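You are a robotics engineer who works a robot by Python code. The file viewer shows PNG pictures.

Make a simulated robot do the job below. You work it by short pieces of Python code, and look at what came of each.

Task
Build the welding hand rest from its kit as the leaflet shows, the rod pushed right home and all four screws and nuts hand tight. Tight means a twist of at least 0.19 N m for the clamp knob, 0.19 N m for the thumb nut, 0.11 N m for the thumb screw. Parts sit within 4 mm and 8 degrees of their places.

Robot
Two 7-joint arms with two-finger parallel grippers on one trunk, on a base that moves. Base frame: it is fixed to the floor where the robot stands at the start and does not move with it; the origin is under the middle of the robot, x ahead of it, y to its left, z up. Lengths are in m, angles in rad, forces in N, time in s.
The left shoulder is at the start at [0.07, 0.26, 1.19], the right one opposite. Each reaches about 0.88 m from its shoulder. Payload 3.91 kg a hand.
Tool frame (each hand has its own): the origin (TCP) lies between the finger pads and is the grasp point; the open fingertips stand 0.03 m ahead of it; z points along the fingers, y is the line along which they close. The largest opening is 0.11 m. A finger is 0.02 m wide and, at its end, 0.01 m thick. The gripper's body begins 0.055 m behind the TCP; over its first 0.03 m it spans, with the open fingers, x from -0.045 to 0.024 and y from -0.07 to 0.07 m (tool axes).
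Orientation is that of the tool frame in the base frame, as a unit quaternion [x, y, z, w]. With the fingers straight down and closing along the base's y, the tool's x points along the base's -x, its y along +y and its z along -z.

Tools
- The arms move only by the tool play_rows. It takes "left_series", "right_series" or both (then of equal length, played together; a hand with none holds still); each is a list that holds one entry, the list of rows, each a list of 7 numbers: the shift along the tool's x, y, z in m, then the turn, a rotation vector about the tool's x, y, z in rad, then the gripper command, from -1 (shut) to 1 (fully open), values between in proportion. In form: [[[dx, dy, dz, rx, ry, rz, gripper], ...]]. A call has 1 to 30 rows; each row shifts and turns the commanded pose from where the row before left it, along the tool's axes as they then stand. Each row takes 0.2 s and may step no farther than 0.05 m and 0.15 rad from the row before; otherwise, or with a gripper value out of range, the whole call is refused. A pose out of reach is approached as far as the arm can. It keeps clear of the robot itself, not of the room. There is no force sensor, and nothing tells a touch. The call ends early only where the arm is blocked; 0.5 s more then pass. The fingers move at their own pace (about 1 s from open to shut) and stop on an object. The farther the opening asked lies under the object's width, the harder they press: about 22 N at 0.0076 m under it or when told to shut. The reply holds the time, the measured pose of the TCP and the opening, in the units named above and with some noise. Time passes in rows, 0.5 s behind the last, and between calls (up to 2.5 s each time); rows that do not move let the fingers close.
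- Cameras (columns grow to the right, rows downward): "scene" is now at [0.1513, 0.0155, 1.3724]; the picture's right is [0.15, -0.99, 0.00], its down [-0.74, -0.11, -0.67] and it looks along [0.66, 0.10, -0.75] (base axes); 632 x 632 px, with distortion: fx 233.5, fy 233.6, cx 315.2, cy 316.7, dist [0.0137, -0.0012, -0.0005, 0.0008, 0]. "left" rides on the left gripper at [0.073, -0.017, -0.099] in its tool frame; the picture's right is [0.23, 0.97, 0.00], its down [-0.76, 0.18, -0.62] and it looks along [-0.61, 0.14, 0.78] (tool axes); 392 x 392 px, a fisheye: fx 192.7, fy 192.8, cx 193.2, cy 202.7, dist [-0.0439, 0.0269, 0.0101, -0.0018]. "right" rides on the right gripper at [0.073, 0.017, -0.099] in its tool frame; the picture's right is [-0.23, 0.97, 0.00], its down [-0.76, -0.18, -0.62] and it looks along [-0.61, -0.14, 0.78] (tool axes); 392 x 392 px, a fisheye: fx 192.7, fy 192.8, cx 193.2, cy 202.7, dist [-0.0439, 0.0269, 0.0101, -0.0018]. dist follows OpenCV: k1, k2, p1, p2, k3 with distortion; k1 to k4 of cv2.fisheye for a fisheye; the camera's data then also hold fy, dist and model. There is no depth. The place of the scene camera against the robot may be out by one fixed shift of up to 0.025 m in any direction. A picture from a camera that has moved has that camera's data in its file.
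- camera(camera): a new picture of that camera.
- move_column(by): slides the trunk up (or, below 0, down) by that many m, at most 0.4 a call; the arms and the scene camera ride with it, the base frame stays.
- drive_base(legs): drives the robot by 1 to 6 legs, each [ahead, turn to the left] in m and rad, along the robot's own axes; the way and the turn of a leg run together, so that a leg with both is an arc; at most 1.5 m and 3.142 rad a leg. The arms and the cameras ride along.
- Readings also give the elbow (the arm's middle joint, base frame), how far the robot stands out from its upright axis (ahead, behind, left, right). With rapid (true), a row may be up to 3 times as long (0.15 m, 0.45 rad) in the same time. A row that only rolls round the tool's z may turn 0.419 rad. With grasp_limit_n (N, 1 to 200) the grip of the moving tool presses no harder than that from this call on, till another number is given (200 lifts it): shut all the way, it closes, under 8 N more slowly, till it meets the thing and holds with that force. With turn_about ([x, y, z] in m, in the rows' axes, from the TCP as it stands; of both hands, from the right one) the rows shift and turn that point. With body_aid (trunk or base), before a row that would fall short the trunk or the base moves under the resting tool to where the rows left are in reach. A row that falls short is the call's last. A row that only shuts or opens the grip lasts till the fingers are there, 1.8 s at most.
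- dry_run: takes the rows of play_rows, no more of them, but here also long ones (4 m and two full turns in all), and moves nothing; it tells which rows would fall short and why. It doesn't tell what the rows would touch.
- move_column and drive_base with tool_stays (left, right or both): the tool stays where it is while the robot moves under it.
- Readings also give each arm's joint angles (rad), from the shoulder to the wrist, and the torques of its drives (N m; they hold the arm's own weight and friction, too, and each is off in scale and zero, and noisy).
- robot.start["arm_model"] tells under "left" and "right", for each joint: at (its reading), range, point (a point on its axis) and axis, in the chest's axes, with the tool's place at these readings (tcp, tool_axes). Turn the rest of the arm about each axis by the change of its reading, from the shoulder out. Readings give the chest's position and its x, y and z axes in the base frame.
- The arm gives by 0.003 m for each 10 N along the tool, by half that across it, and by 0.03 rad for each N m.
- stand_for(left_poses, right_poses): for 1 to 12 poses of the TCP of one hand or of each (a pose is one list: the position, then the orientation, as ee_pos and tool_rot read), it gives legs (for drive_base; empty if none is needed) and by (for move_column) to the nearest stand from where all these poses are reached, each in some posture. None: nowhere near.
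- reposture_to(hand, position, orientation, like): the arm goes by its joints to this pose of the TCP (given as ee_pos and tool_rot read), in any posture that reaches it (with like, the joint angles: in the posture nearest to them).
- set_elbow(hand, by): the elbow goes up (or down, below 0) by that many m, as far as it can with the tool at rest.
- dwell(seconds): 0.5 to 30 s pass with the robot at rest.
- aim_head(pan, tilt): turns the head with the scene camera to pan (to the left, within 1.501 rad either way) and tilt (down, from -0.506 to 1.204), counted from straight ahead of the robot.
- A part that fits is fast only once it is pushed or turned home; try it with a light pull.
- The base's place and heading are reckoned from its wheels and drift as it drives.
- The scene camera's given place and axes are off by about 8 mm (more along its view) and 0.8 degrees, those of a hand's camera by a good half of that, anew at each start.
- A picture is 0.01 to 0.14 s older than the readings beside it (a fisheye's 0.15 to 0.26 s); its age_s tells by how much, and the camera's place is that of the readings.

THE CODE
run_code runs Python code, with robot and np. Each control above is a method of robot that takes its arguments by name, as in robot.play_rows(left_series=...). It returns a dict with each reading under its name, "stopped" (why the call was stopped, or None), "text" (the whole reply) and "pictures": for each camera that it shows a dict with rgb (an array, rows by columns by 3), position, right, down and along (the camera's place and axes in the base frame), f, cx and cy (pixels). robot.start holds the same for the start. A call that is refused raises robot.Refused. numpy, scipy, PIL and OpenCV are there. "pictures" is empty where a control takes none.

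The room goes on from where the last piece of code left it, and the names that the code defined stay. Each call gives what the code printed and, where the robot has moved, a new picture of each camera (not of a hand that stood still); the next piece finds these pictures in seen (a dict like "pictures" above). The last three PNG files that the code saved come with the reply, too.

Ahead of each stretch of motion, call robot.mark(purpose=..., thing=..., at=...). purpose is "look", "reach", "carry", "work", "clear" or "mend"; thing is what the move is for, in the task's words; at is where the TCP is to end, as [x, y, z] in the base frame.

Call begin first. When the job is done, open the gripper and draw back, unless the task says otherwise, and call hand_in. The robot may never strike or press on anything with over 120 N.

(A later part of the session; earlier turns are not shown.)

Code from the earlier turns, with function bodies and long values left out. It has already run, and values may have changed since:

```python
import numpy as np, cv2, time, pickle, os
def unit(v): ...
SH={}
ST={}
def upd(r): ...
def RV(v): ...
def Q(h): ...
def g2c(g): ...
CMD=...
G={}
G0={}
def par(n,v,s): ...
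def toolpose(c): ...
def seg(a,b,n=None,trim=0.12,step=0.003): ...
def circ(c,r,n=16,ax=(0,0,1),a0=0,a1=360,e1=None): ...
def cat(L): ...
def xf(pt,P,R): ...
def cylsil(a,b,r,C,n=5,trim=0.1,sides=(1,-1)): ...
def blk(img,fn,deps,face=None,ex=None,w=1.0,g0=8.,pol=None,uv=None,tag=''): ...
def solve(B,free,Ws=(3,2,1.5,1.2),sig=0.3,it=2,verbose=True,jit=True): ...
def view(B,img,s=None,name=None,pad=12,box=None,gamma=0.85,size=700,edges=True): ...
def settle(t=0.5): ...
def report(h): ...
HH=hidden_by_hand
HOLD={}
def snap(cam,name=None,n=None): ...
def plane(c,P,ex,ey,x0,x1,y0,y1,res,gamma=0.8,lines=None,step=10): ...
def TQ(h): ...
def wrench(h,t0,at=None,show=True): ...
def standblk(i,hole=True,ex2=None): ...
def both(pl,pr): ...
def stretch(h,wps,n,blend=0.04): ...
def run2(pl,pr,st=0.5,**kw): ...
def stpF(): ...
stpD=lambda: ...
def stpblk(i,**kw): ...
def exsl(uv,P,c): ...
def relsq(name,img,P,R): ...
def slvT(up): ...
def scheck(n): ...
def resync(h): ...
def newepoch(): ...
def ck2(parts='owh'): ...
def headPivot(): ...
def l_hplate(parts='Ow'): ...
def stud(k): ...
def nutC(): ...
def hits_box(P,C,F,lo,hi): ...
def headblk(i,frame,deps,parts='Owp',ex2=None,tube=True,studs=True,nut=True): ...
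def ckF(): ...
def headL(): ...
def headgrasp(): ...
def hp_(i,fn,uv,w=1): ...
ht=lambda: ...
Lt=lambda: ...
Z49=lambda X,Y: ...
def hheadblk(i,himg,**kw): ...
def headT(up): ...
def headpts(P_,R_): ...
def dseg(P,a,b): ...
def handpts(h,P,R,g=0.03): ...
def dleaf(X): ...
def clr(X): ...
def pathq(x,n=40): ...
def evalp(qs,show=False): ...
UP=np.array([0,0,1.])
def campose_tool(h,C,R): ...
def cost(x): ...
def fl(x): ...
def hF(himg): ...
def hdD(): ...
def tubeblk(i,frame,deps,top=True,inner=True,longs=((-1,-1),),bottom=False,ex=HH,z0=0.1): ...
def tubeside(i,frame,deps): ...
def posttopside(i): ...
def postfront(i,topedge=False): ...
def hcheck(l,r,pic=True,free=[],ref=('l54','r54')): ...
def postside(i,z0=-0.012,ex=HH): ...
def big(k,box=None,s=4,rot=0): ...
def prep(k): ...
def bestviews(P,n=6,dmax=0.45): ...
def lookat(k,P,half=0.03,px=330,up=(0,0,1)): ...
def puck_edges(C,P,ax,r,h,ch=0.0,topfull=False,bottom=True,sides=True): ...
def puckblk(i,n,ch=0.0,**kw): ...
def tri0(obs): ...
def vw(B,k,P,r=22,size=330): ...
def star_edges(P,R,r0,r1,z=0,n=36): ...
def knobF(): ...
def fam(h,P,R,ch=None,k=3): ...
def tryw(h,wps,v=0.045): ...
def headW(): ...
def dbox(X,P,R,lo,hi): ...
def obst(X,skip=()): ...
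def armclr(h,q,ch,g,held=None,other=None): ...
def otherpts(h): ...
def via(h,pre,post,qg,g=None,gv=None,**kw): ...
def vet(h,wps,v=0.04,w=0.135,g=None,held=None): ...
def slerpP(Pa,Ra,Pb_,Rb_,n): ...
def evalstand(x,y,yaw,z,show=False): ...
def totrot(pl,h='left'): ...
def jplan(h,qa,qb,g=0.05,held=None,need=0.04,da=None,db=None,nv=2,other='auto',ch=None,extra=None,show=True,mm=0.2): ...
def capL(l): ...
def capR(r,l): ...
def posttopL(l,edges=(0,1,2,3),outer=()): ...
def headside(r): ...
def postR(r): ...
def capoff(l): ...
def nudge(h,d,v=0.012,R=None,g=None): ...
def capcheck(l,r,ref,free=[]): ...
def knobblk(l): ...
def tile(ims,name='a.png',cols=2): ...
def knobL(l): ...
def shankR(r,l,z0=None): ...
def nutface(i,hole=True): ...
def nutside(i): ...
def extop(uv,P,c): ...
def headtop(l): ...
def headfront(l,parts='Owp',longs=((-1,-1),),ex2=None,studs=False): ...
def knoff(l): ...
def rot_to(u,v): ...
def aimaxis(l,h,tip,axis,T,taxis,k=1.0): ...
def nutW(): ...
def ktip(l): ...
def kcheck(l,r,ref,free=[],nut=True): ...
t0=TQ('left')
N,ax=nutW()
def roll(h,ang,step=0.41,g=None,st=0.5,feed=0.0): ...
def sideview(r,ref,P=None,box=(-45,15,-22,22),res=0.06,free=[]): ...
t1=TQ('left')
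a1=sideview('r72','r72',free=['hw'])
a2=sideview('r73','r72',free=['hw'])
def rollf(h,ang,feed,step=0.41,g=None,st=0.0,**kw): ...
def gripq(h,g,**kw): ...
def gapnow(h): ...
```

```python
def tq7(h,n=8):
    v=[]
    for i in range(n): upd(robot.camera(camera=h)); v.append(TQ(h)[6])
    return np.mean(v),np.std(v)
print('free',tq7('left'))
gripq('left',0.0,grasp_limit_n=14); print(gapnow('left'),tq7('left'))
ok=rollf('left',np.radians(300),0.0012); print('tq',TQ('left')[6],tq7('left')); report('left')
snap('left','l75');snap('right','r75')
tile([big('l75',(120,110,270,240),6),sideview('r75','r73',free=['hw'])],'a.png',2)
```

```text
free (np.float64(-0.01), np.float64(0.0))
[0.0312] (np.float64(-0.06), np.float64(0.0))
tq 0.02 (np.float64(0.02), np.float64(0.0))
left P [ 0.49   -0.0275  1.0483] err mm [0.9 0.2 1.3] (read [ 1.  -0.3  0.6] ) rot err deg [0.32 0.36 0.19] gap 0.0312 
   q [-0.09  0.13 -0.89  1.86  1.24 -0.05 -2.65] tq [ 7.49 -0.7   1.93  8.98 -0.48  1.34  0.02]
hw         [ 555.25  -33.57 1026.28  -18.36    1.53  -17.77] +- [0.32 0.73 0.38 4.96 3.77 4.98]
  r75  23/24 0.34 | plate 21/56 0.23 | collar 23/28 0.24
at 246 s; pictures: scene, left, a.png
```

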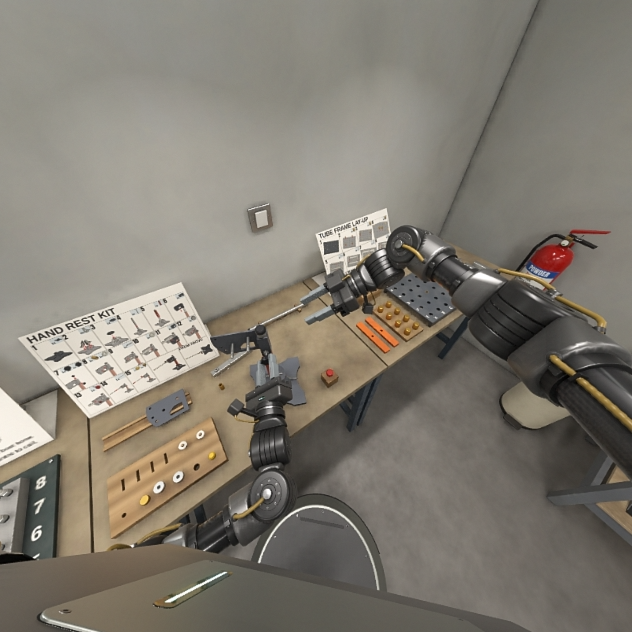

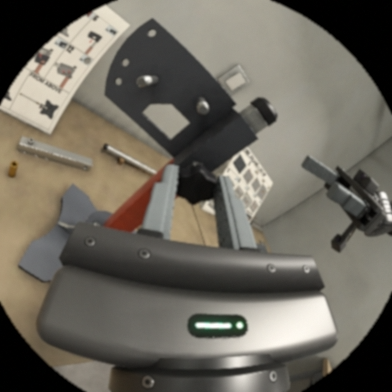

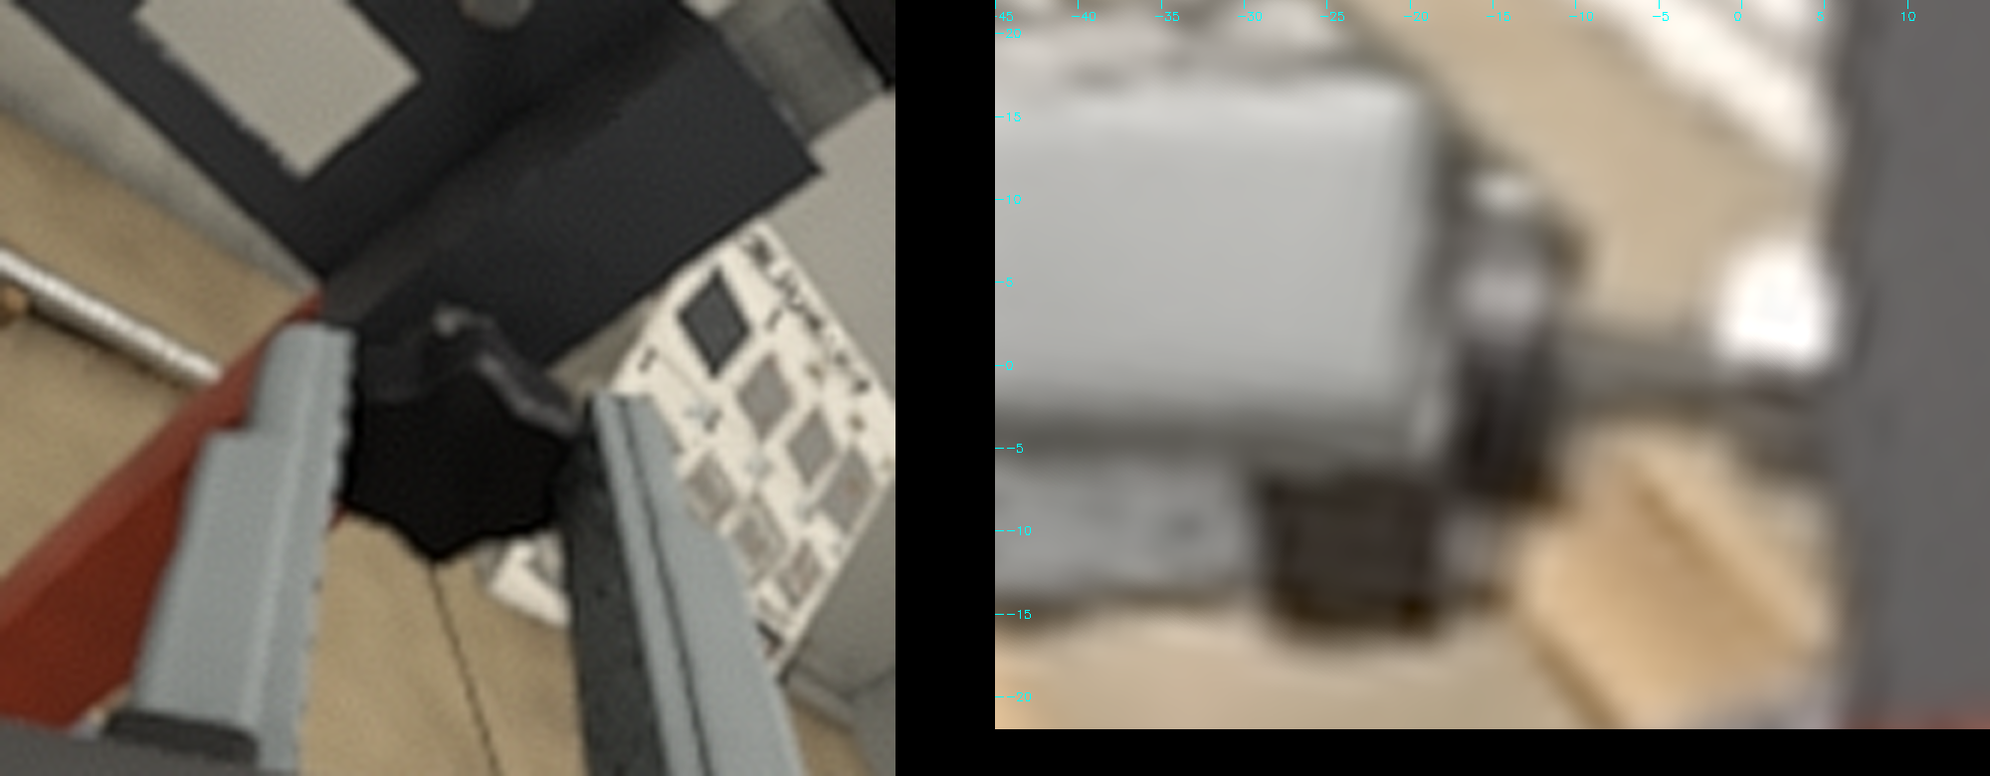

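```python
def stroke(h,ang,feed,gopen,lim=None):
    gripq(h,gopen)
    if not rollf(h,-ang,0.0): return None
    kw={} if lim is None else dict(grasp_limit_n=lim)
    gripq(h,0.0,**kw); g=gapnow(h)[0]
    ok=rollf(h,ang,feed); t=TQ(h)[6]; print('stroke gap',g,gapnow(h)[0],'tq7',t,'q7',Q(h)[6],'clock',ST['clock'])
    return t if ok else None
for i in range(4):
    t=stroke('left',np.radians(300),0.0011,0.040)
    if t is None or abs(t)>0.11: break
settle(); report('left')
snap('left','l76');snap('right','r76')
tile([big('l76',(120,110,270,240),6),sideview('r76','r75',free=['hw'])],'a.png',2)
```

```text
stroke gap 0.0313 0.0313 tq7 -0.01 q7 -2.646 clock 254.0
stroke gap 0.0313 0.0312 tq7 -0.04 q7 -2.644 clock 261.8
stroke gap 0.031 0.0314 tq7 -0.21 q7 -2.639 clock 269.8
left P [ 0.4934 -0.0283  1.0481] err mm [ 1.1 -0.2  1.1] (read [0.2 0.3 0.9] ) rot err deg [-0.42  0.1   0.22] gap 0.0313 
   q [-0.09  0.12 -0.88  1.86  1.22 -0.05 -2.64] tq [ 5.77 -1.02  1.28  7.57 -0.46  0.95 -0.16]
hw         [ 556.07  -34.09 1026.19  -18.04    2.07  -17.68] +- [0.32 0.72 0.38 4.96 3.69 4.98]
  r76  24/24 0.30 | plate 22/56 0.22 | collar 23/28 0.29
at 270 s; pictures: scene, left, a.png
```

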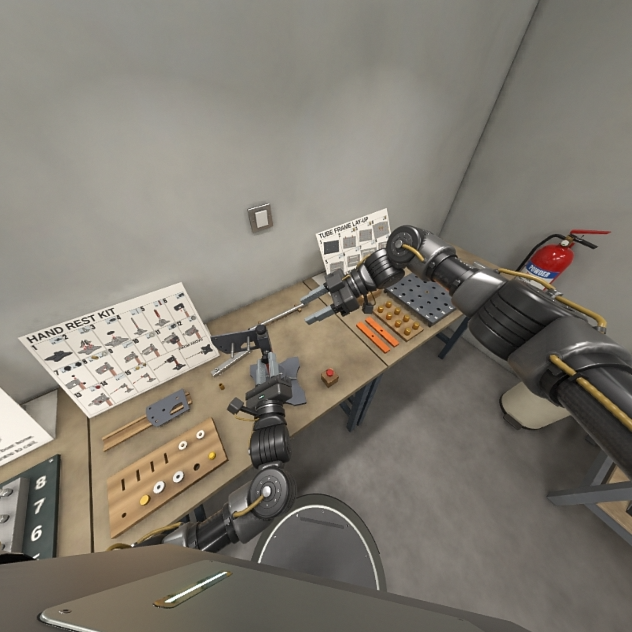

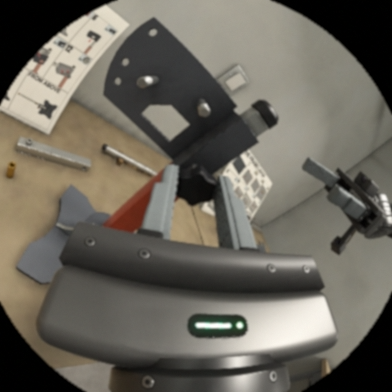

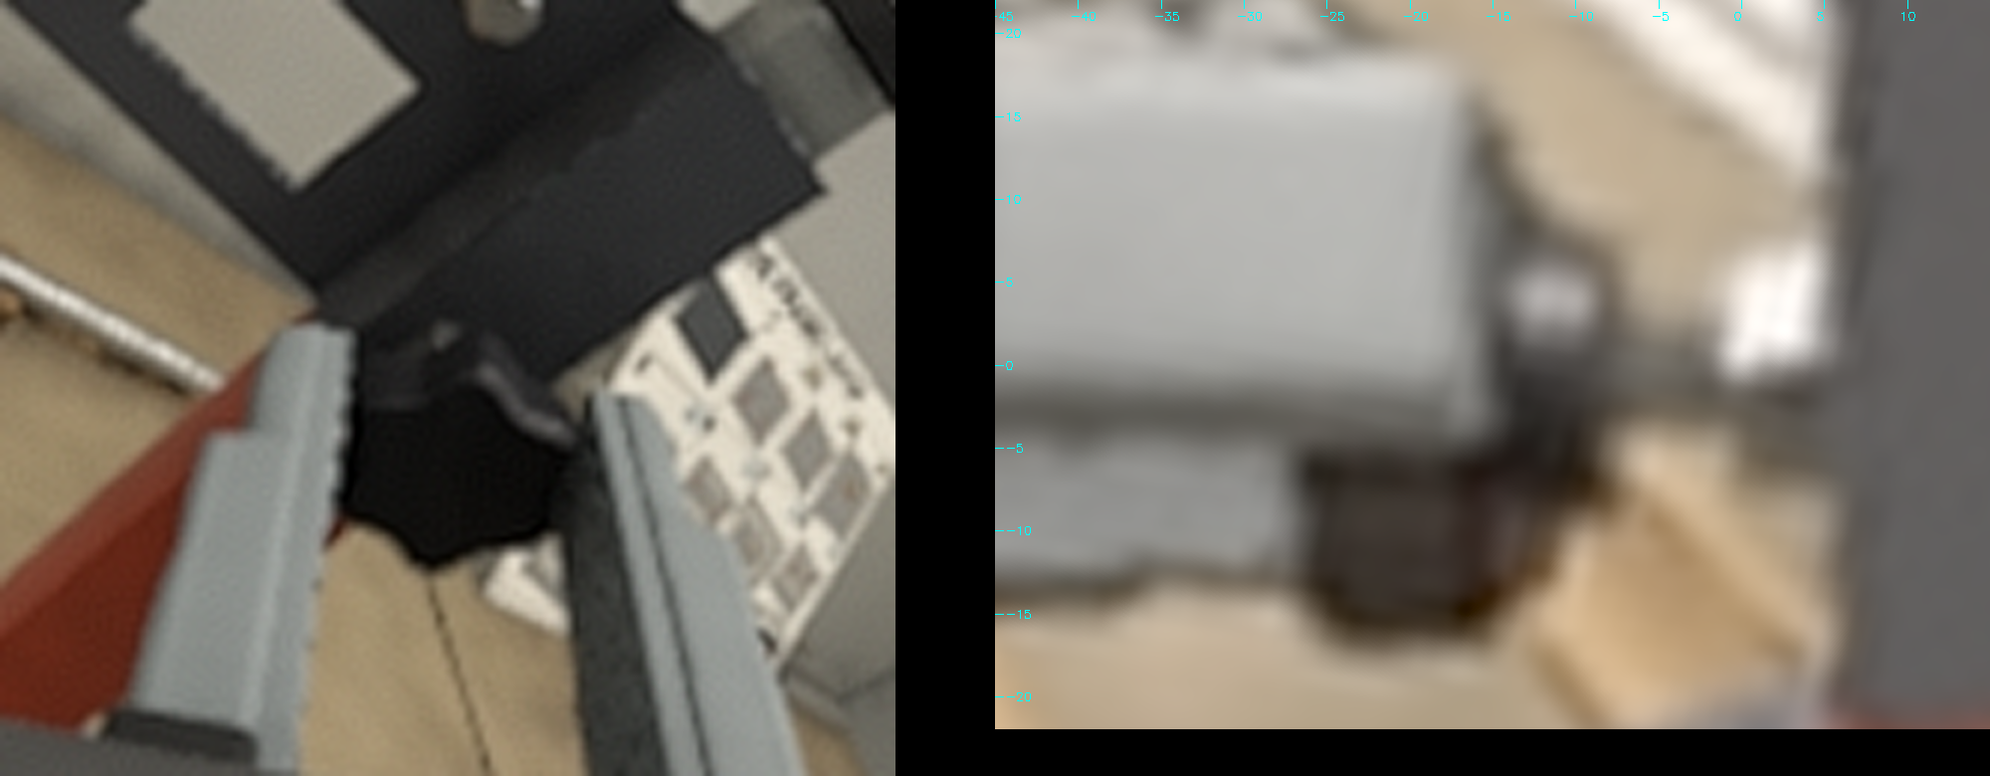

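```python
def knobang(l):
    "turn of the star against the fingers, from the left picture"
    par('kt',np.r_[G['hk'][:3],0.0],np.array([.003,.001,.003,1.0])); best=None
    def fn(c):
        Pt_,Rt_=toolpose(c); return star_edges(Pt_+Rt_@G['kt'][:3],Rt_@HOLD['hk']@RV([0,0,G['kt'][3]]),G['knobS'][0]-0.0003,G['knobS'][1])
    b=blk(l,fn,['kt'],ex=HH)
    return b
gripq('left',0.0,grasp_limit_n=200)
for i in range(2):
    rollf('left',0.14,0.0); print(TQ('left')[6],Q('left')[6],gapnow('left'))
settle(); print(TQ('left')[6])
snap('left','l77')
tile([big(k,(150,140,240,220),9) for k in('l76','l77')],'a.png',2)
```

```text
-0.28 -2.77 [0.0306]
-0.41 -2.906 [0.0303]
-0.39
at 273 s; pictures: scene, left, a.png
```

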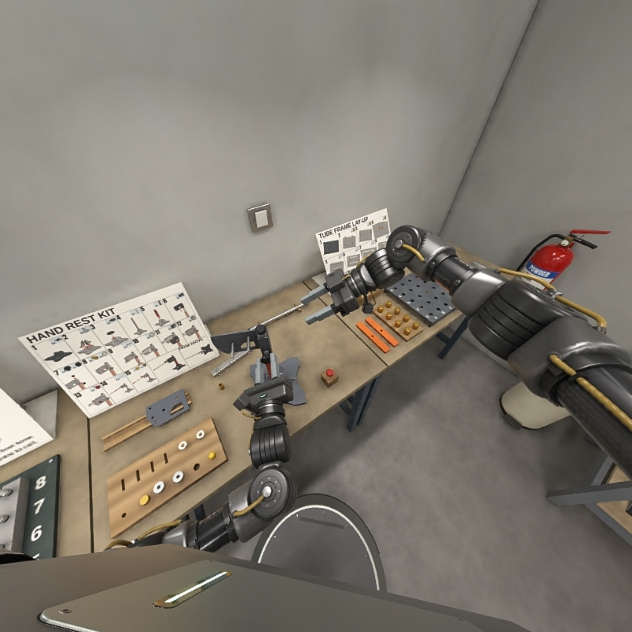

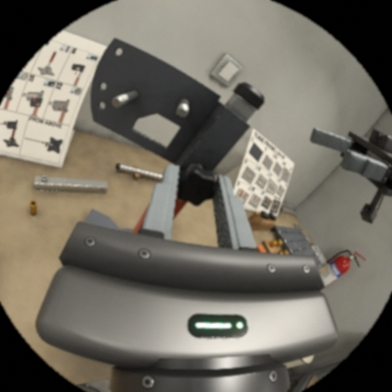

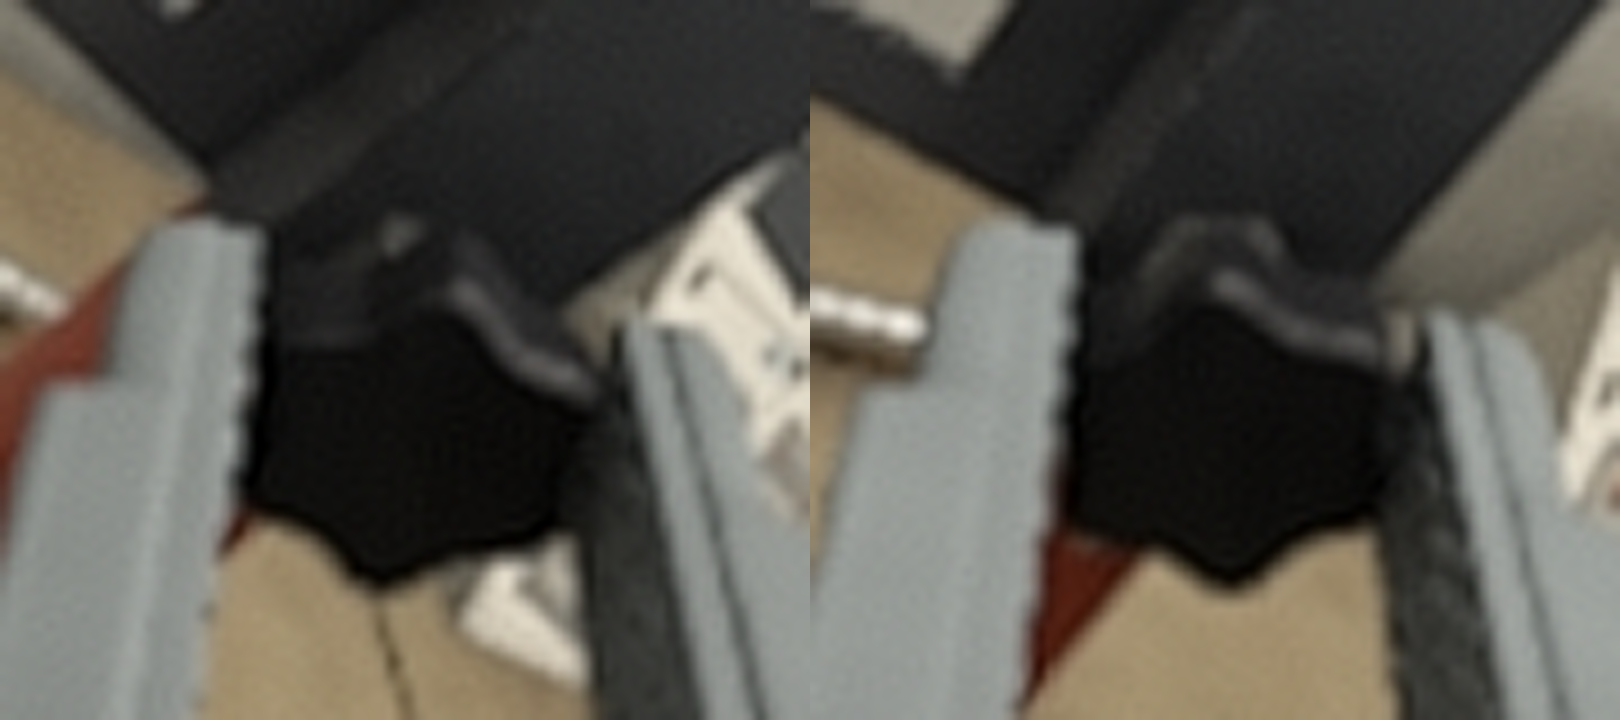

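```python
sp0=(0.60,0.135,0.835); at0=(0.70,0.09,0.835)
L=bestviews(sp0,24,0.5); print([(k,float(round(d,3)),int(np.degrees(np.arcsin((SH[k]['_C'][2]-0.835)/d)))) for d,k,uv in L])
tile([lookat(k,sp0,0.035) for d,k,uv in L[:18]],'a.png',6)
L2=bestviews(at0,24,0.5); print([(k,float(round(d,3)),int(np.degrees(np.arcsin((SH[k]['_C'][2]-0.835)/d)))) for d,k,uv in L2])
tile([lookat(k,at0,0.11,px=495) for d,k,uv in L2[:12]],'b.png',4)
```

```text
[('l28', 0.175, 61), ('l26', 0.183, 63), ('l25', 0.184, 64), ('l35', 0.206, 51), ('l36', 0.206, 51), ('l39', 0.206, 51), ('l40', 0.206, 51), ('l13', 0.232, 42), ('l12', 0.232, 42), ('l11', 0.233, 42), ('l10', 0.237, 43), ('l9', 0.237, 43), ('l8', 0.279, 51), ('l23', 0.283, 32), ('l21', 0.288, 34), ('l20', 0.288, 34), ('r47', 0.314, 20), ('l6', 0.317, 40), ('l76', 0.343, 50), ('l72', 0.344, 50), ('l73', 0.344, 49), ('l75', 0.345, 50), ('l5', 0.358, 46), ('r44', 0.444, 5)]
[('l9', 0.203, 53), ('l10', 0.203, 53), ('l28', 0.22, 44), ('l26', 0.226, 46), ('l25', 0.227, 46), ('l34', 0.241, 47), ('l33', 0.241, 47), ('l32', 0.247, 48), ('l8', 0.249, 61), ('l31', 0.255, 48), ('l35', 0.285, 34), ('l39', 0.285, 34), ('l40', 0.285, 34), ('l36', 0.285, 34), ('r42', 0.288, 10), ('r41', 0.288, 11), ('r47', 0.316, 19), ('l76', 0.402, 41), ('l72', 0.404, 40), ('l73', 0.404, 40), ('l75', 0.405, 40), ('l77', 0.415, 42), ('l58', 0.423, 50), ('l57', 0.423, 50)]
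at 273 s; pictures: a.png, b.png
```

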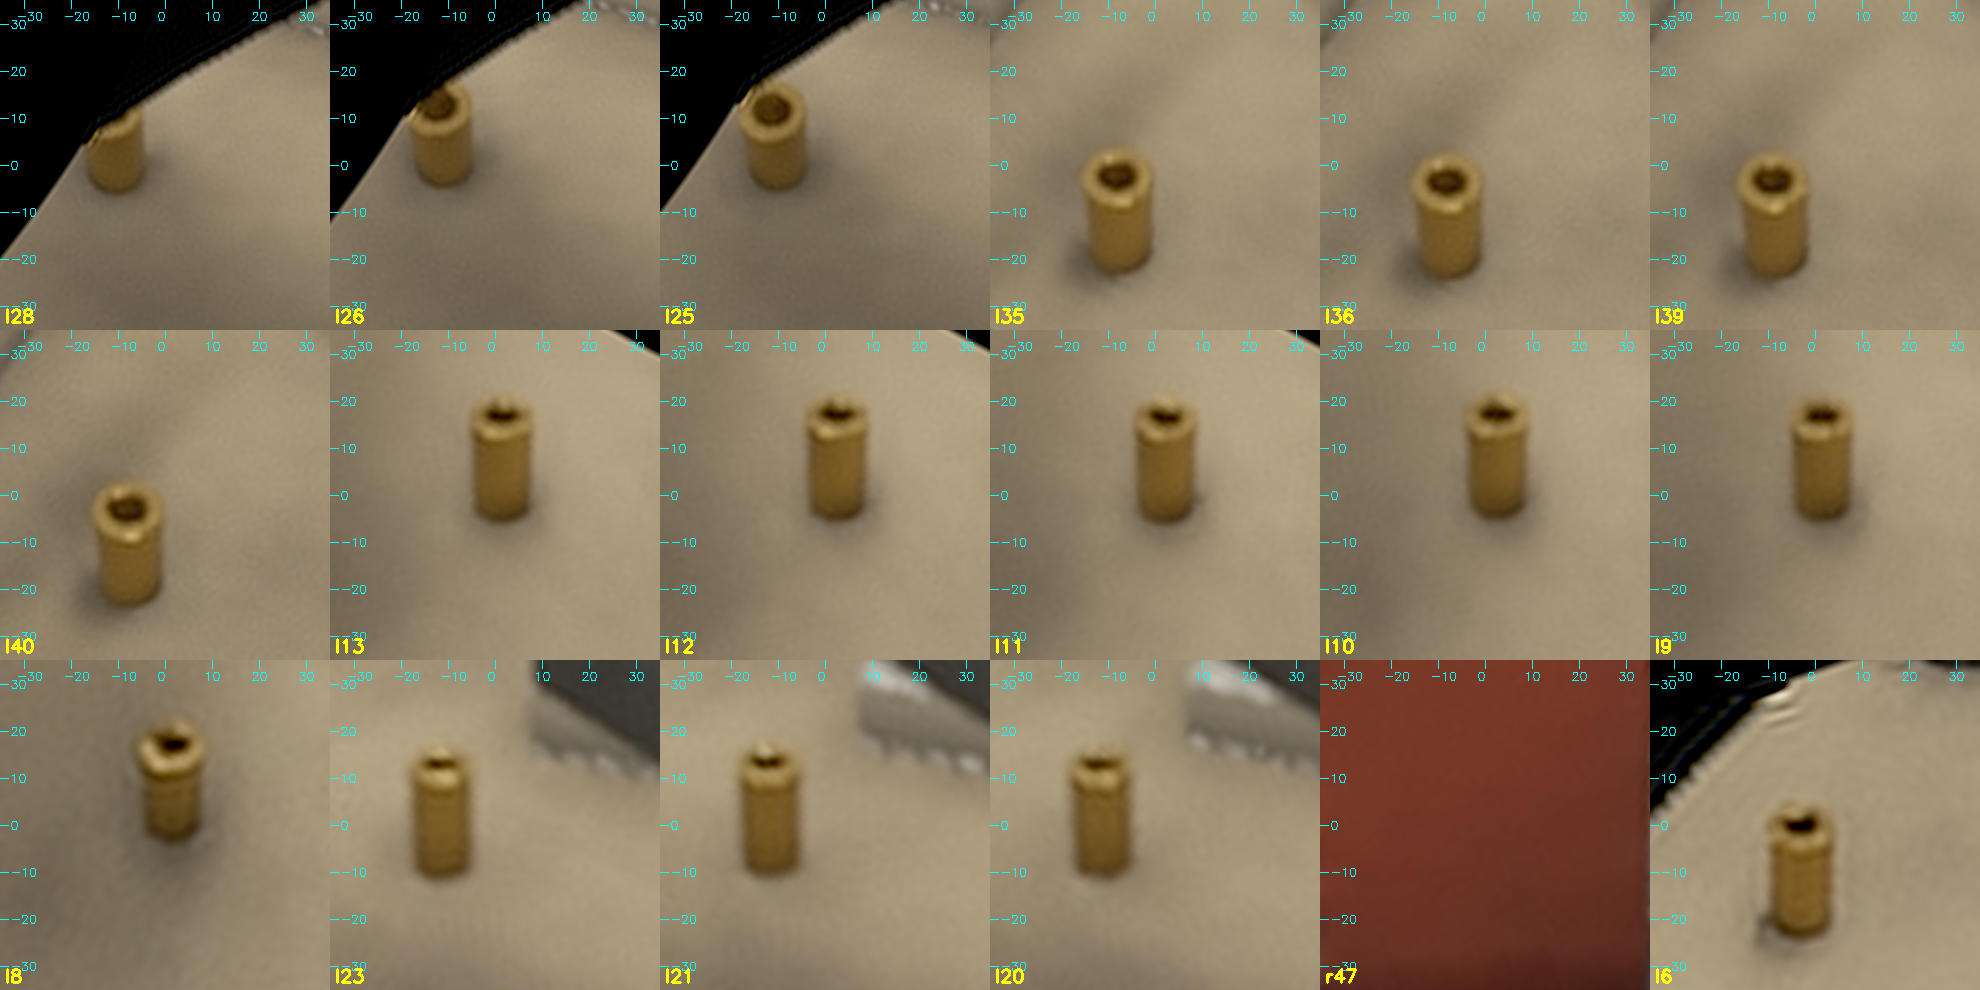

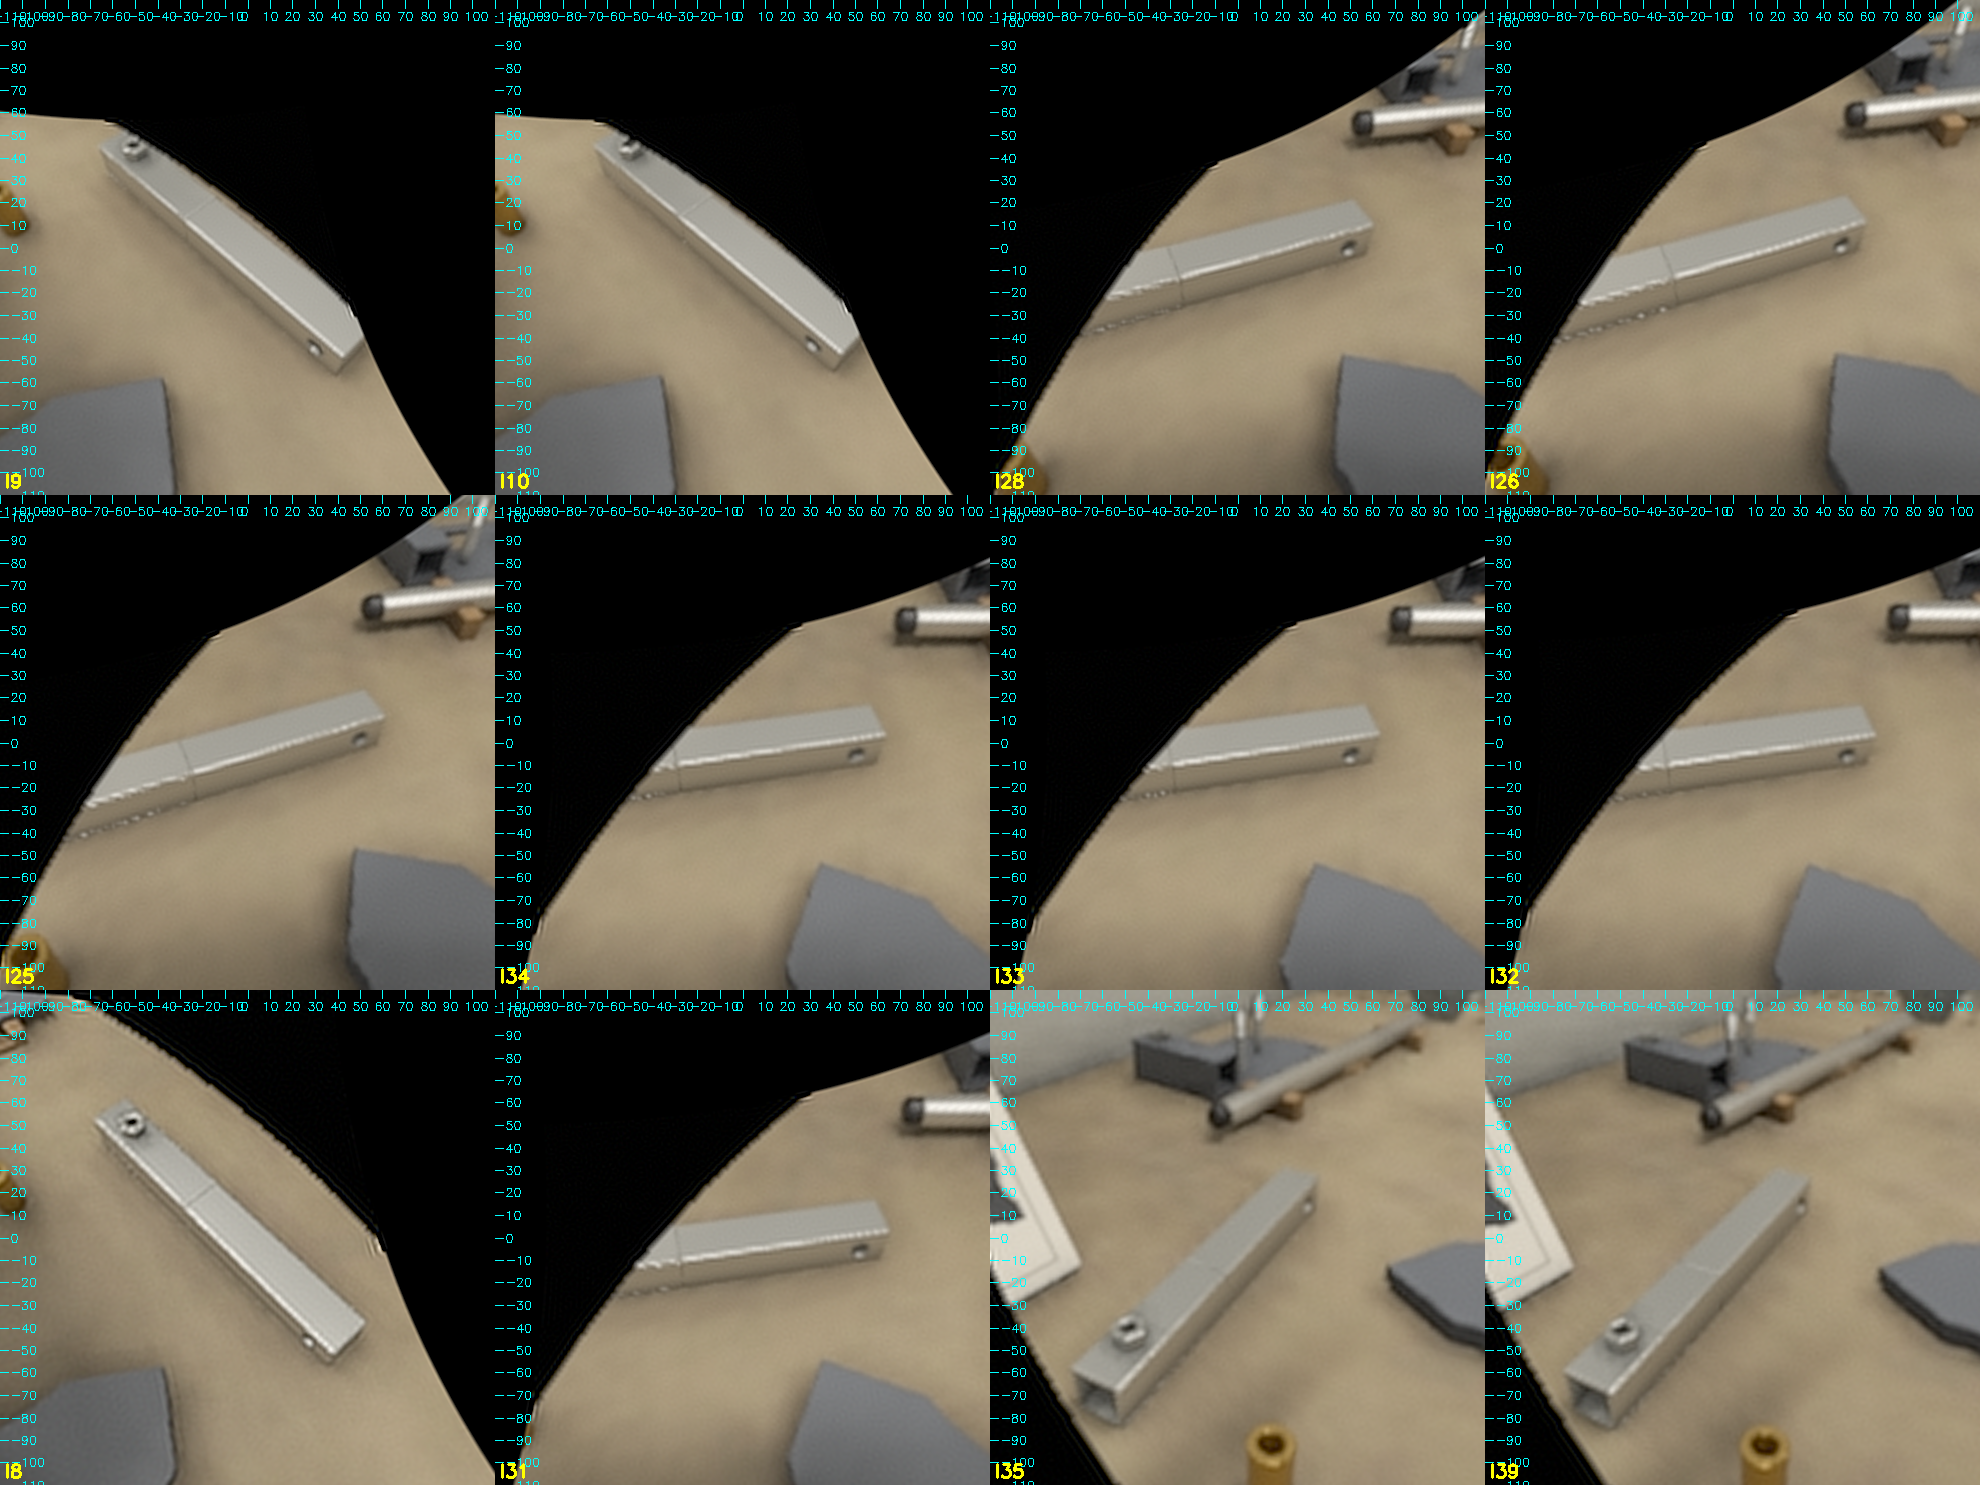

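```python
ps=tri0([('l35',sp0,(-8,-2.5)),('l13',sp0,(1.5,17)),('l8',sp0,(1.5,17)),('l23',sp0,(-11.5,13)),('l6',sp0,(-3,0))]); print(ps)
par('sp',ps,np.full(3,0.003)); par('spS',np.array([0.0064,0.0245,0.0037]),np.array([0.001,0.003,0.001]))
def spblk(k):
    def fn(c):
        P=G['sp']; r,h,ri=G['spS']; d=c['_C']-P; e1=unit(d-UP*d[2])
        return cat([circ(P,ri,10,UP),circ(P-UP*h,r,7,UP,-65,65,e1),cylsil(P-UP*h,P,r,c['_C'],5,0.15)])
    return blk(k,fn,['sp','spS'],ex=HH)
ks=('l35','l39','l13','l10','l8','l23','l20','l6','l25')
B=[spblk(k) for k in ks]; solve(B,['sp','spS'],Ws=(2,1.5,1),jit=False)
ims=[vw(B,k,G['sp']-[0,0,0.012],r=20,size=330) for k in ks[::2]]
# arm tube frame: origin pivot hole centre; X hole axis (away from the robot), Y along the tube to the boss end, Z up
pv=tri0([('l25',at0,(50.5,2)),('l9',at0,(29.5,-44.5)),('l34',at0,(50.5,-5))]); bs=tri0([('l35',at0,(-48.5,-39.5)),('l8',at0,(-52,51)),('l9',at0,(-51,45))]); print(pv,bs)
yaw=np.arctan2(*(bs-pv)[[1,0]])-np.pi/2-0.066; print(np.degrees(yaw))
par('at',np.r_[pv[:2]+0.0095*np.array([np.cos(yaw),np.sin(yaw)]),0.8297,yaw],np.array([.004,.004,.002,0.05]))
par('atS',np.array([0.0095,0.011,0.155,0.0038,0.138,0.0145,0.0026]),np.array([.001,.003,.006,.001,.006,.002,.001]))
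def atF(): return G['at'][:3],RV([0,0,G['at'][3]])
def at_edges(C,P,R,hole=True,boss=True,y0=None,y1=None,ends=(0,1),near=True):
    h,e0,L,rh,yb,zb,rb=G['atS']; c=(C-P)@R; sx=np.sign(c[0]); sz=np.sign(c[2]); a=-e0 if y0 is None else y0; b=L if y1 is None else y1; E=[]
    n=max(3,int((b-a)/0.012))
    if abs(c[0])>h and abs(c[2])>h: cs=[(sx,-sz),(-sx,sz)]
    elif abs(c[2])>h: cs=[(1,sz),(-1,sz)]
    else: cs=[(sx,1),(sx,-1)]
    for x,z in cs: E.append(seg([x*h,a,z*h],[x*h,b,z*h],n,0.04))
    for k,y,s in((0,-e0,-1),(1,L,1)):
        if k not in ends: continue
        vis=(c[1]-y)*s>0
        if abs(c[2])>h: E.append(seg([-h,y,-sz*h if vis else sz*h],[h,y,-sz*h if vis else sz*h],3,0.2))
        if abs(c[0])>h: E.append(seg([-sx*h if vis else sx*h,y,-h],[-sx*h if vis else sx*h,y,h],3,0.2))
    if hole and abs(c[0])>0.04: E.append(circ(np.array([sx*h,0,0]),rh,10,(sx,0,0)))
    if boss and c[2]>0.04: E.append(circ(np.array([0,yb,zb]),rb,8,(0,0,1)))
    return xf(cat(E),P,R)
def infov(uv,P,c): return HH(uv,P,c)|(np.hypot(uv[:,0]-193,uv[:,1]-202)>208)
def atblk(k,**kw): return blk(k,lambda c:at_edges(c['_C'],*atF(),**kw),['at','atS'],ex=infov)
ka=('l8','l9','l25','l34','l35','l31')
BA=[atblk(k) for k in ka]; solve(BA,['at','atS'],Ws=(4,3,2,1.5,1),jit=False)
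tile(ims,'a.png',5); tile([view(BA,k,size=660) for k in ka],'b.png',3)
```

```text
[0.5963 0.148  0.8458]
sp         [596.36 148.09 845.8 ] +- [0.04 0.05 0.09]
spS        [ 6.49 25.77  3.1 ] +- [0.05 0.15 0.06]
  l35  27/27 0.45
  l39  25/27 0.60
  l13  27/27 0.32
  l10  26/27 0.69
  l8  27/27 0.33
  l23  27/27 0.25
  l20  27/27 0.24
  l6  27/27 0.42
  l25  24/27 0.64
[0.7114 0.0393 0.8305] [0.6622 0.1598 0.8457]
18.399439007265965
Traceback (most recent call last):
  File "code169", line 35, in <module>
    BA=[atblk(k) for k in ka]; solve(BA,['at','atS'],Ws=(4,3,2,1.5,1),jit=False)
                               ~~~~~^^^^^^^^^^^^^^^^^^^^^^^^^^^^^^^^^^^^^^^^^^^^
ValueError: operands could not be broadcast together with shapes (54,2) (56,2)
at 273 s; pictures: none, as the robot has not moved
```

```python
def at_edges(C,P,R,hole=True,boss=True,y0=None,y1=None,ends=(0,1),n=12,C0=None):
    h,e0,L,rh,yb,zb,rb=G['atS']; c=(C-P)@R if C0 is None else C0; sx=np.sign(c[0]); sz=np.sign(c[2]); a=-e0 if y0 is None else y0; b=L if y1 is None else y1; E=[]
    if abs(c[0])>0.0095 and abs(c[2])>0.0095: cs=[(sx,-sz),(-sx,sz)]
    elif abs(c[2])>0.0095: cs=[(1,sz),(-1,sz)]
    else: cs=[(sx,1),(sx,-1)]
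    for x,z in cs: E.append(seg([x*h,a,z*h],[x*h,b,z*h],n,0.04))
    for k,y,s in((0,-e0,-1),(1,L,1)):
        if k not in ends: continue
        vis=(c[1]-(-0.011,0.155)[k])*s>0
        if abs(c[2])>0.0095: E.append(seg([-h,y,-sz*h if vis else sz*h],[h,y,-sz*h if vis else sz*h],3,0.2))
        if abs(c[0])>0.0095: E.append(seg([-sx*h if vis else sx*h,y,-h],[-sx*h if vis else sx*h,y,h],3,0.2))
    if hole and abs(c[0])>0.04: E.append(circ(np.array([sx*h,0,0]),rh,10,(sx,0,0)))
    if boss and c[2]>0.04: E.append(circ(np.array([0,yb,zb]),rb,8,(0,0,1)))
    return xf(cat(E),P,R)
def atblk(k,frame=atF,deps=('at',),ex=infov,**kw):
    P,R=frame(); C0=(prep(k)['_C']-P)@R
    return blk(k,lambda c:at_edges(c['_C'],*frame(),C0=C0,**kw),list(deps)+['atS'],ex=ex)
G['at']=G0['at'].copy(); G['atS']=G0['atS'].copy(); G['atS'][[2,4]]=[0.147,0.130]; G0['atS']=G['atS'].copy()
BA=[atblk(k) for k in ka]; solve(BA,['at','atS'],Ws=(4,3,2,1.5,1),jit=False)
tile(ims,'a.png',5); tile([view(BA,k,size=660) for k in ka],'b.png',3)
```

```text
at         [719.92  43.12 830.59 350.55] +- [0.11 0.12 0.15 1.44]
atS        [  8.94  11.56 140.55   3.4  126.85  14.72   3.26] +- [0.05 0.16 0.32 0.1  0.82 0.74 0.52]
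  l8  39/54 0.44
  l9  23/54 0.59
  l25  29/54 0.55
  l34  23/54 0.63
  l35  35/54 0.54
  l31  29/54 0.56
at 273 s; pictures: a.png, b.png
```

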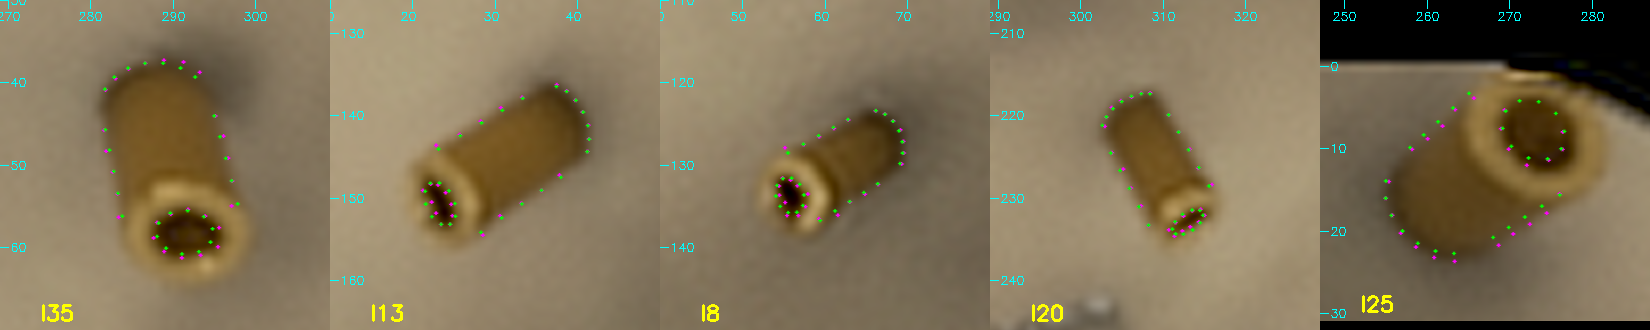

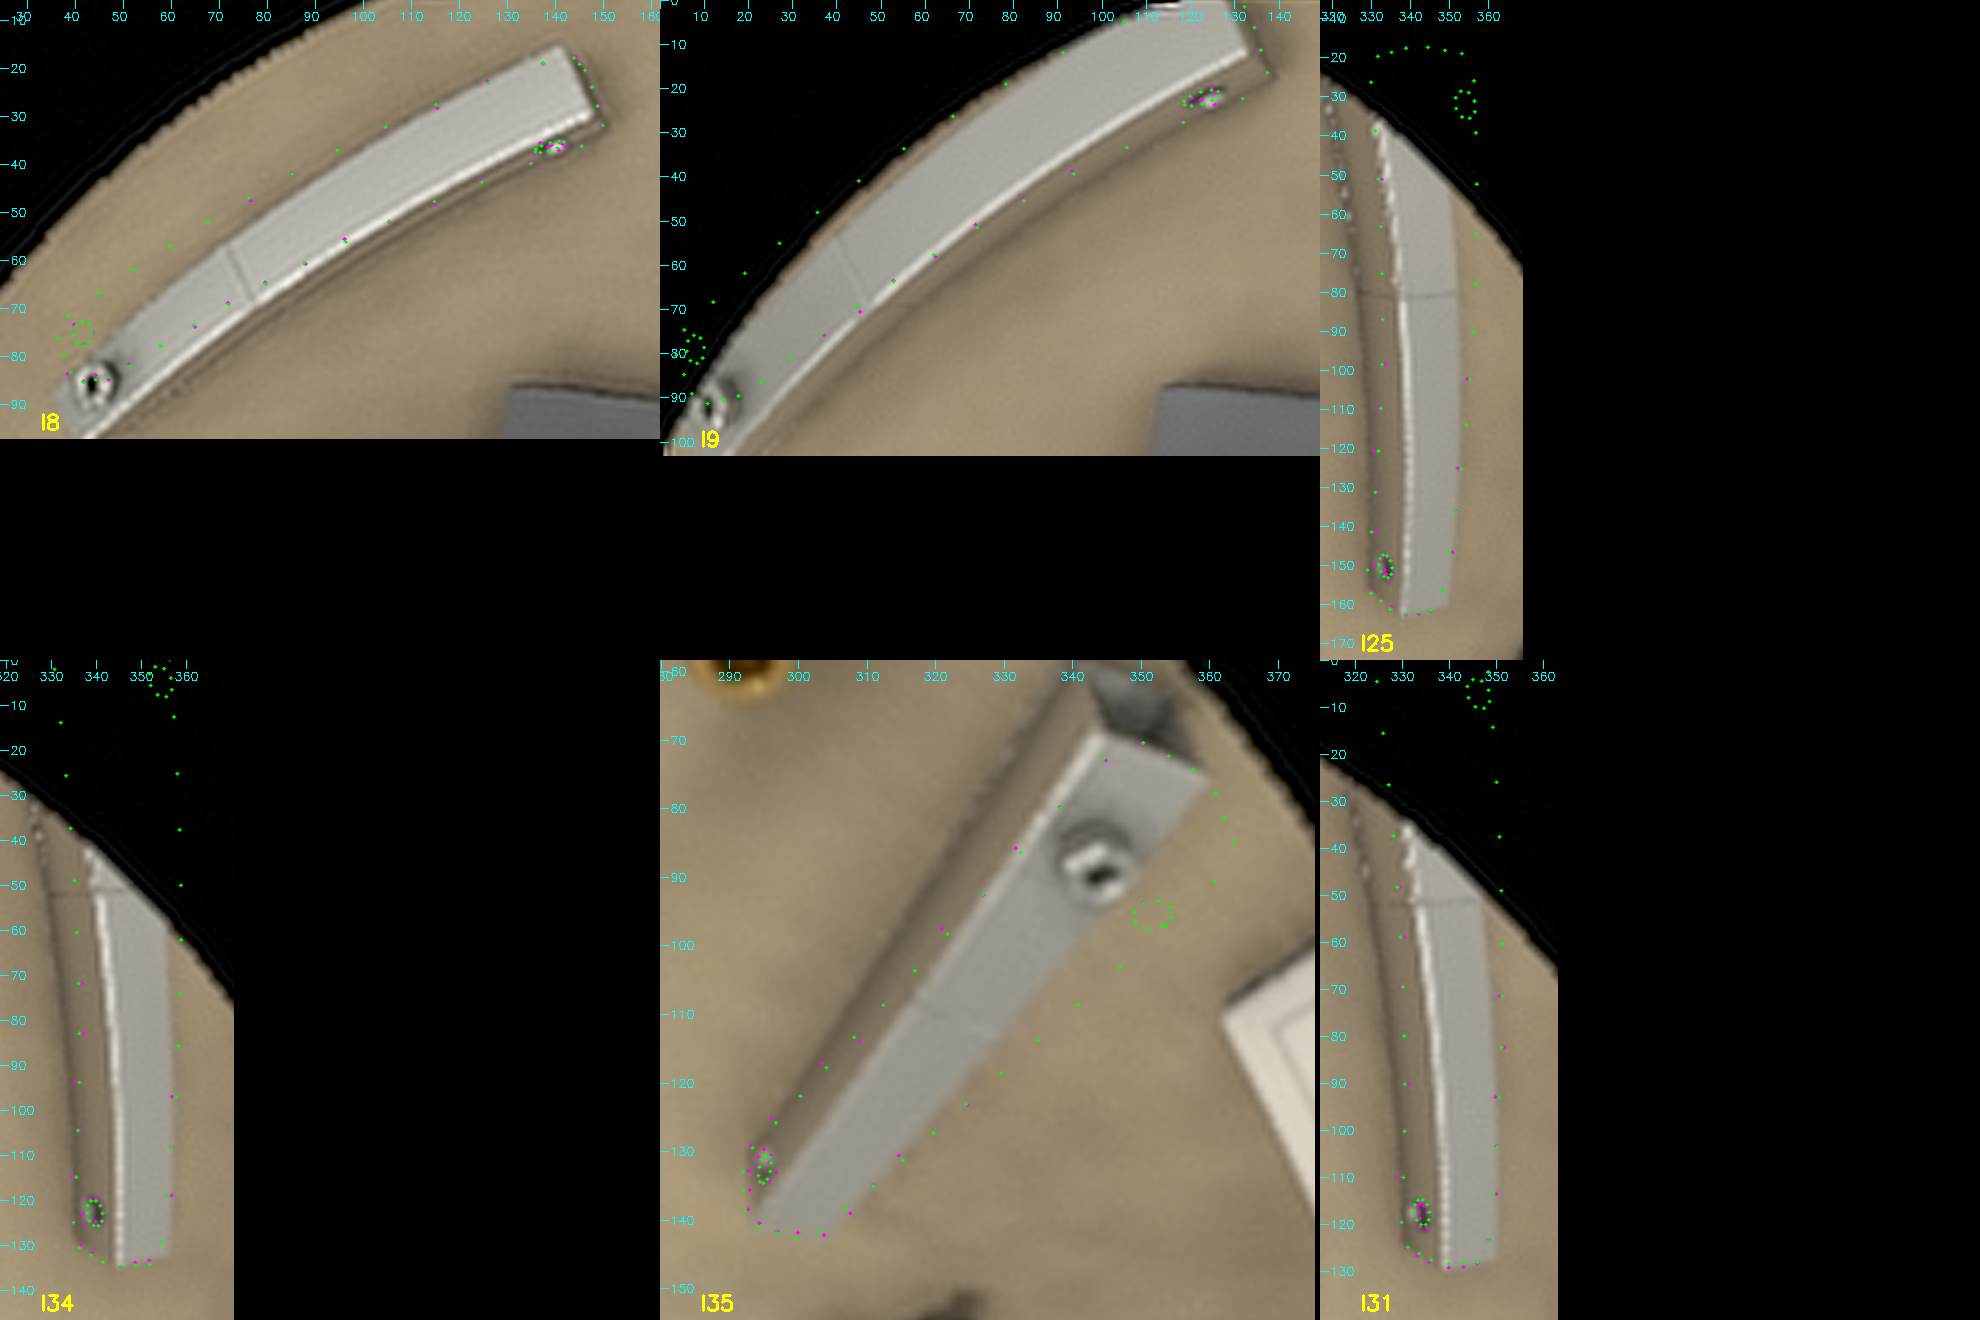

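```python
par('at',np.array([0.720,0.0435,0.8297,np.radians(26.3)]),np.array([.004,.004,.001,0.05]))
par('atS',np.array([0.0095,0.0115,0.147,0.0036,0.130,0.0155,0.0026]),np.array([.0005,.003,.006,.001,.006,.002,.001]))
BA=[atblk(k) for k in ka]; solve(BA,['at','atS'],Ws=(3,2,1.5,1),jit=False)
tile([view(BA,k,size=660) for k in ka],'b.png',3)
```

```text
at         [719.71  44.2  830.88 460.4 ] +- [0.11 0.12 0.12 0.95]
atS        [  9.71  11.79 147.63   3.52 129.19  15.22   1.99] +- [0.03 0.16 0.29 0.1  0.23 0.2  0.13]
  l8  54/54 0.44
  l9  26/54 0.58
  l25  33/54 0.39
  l34  28/54 0.43
  l35  48/54 0.42
  l31  30/54 0.53
at 273 s; pictures: b.png
```

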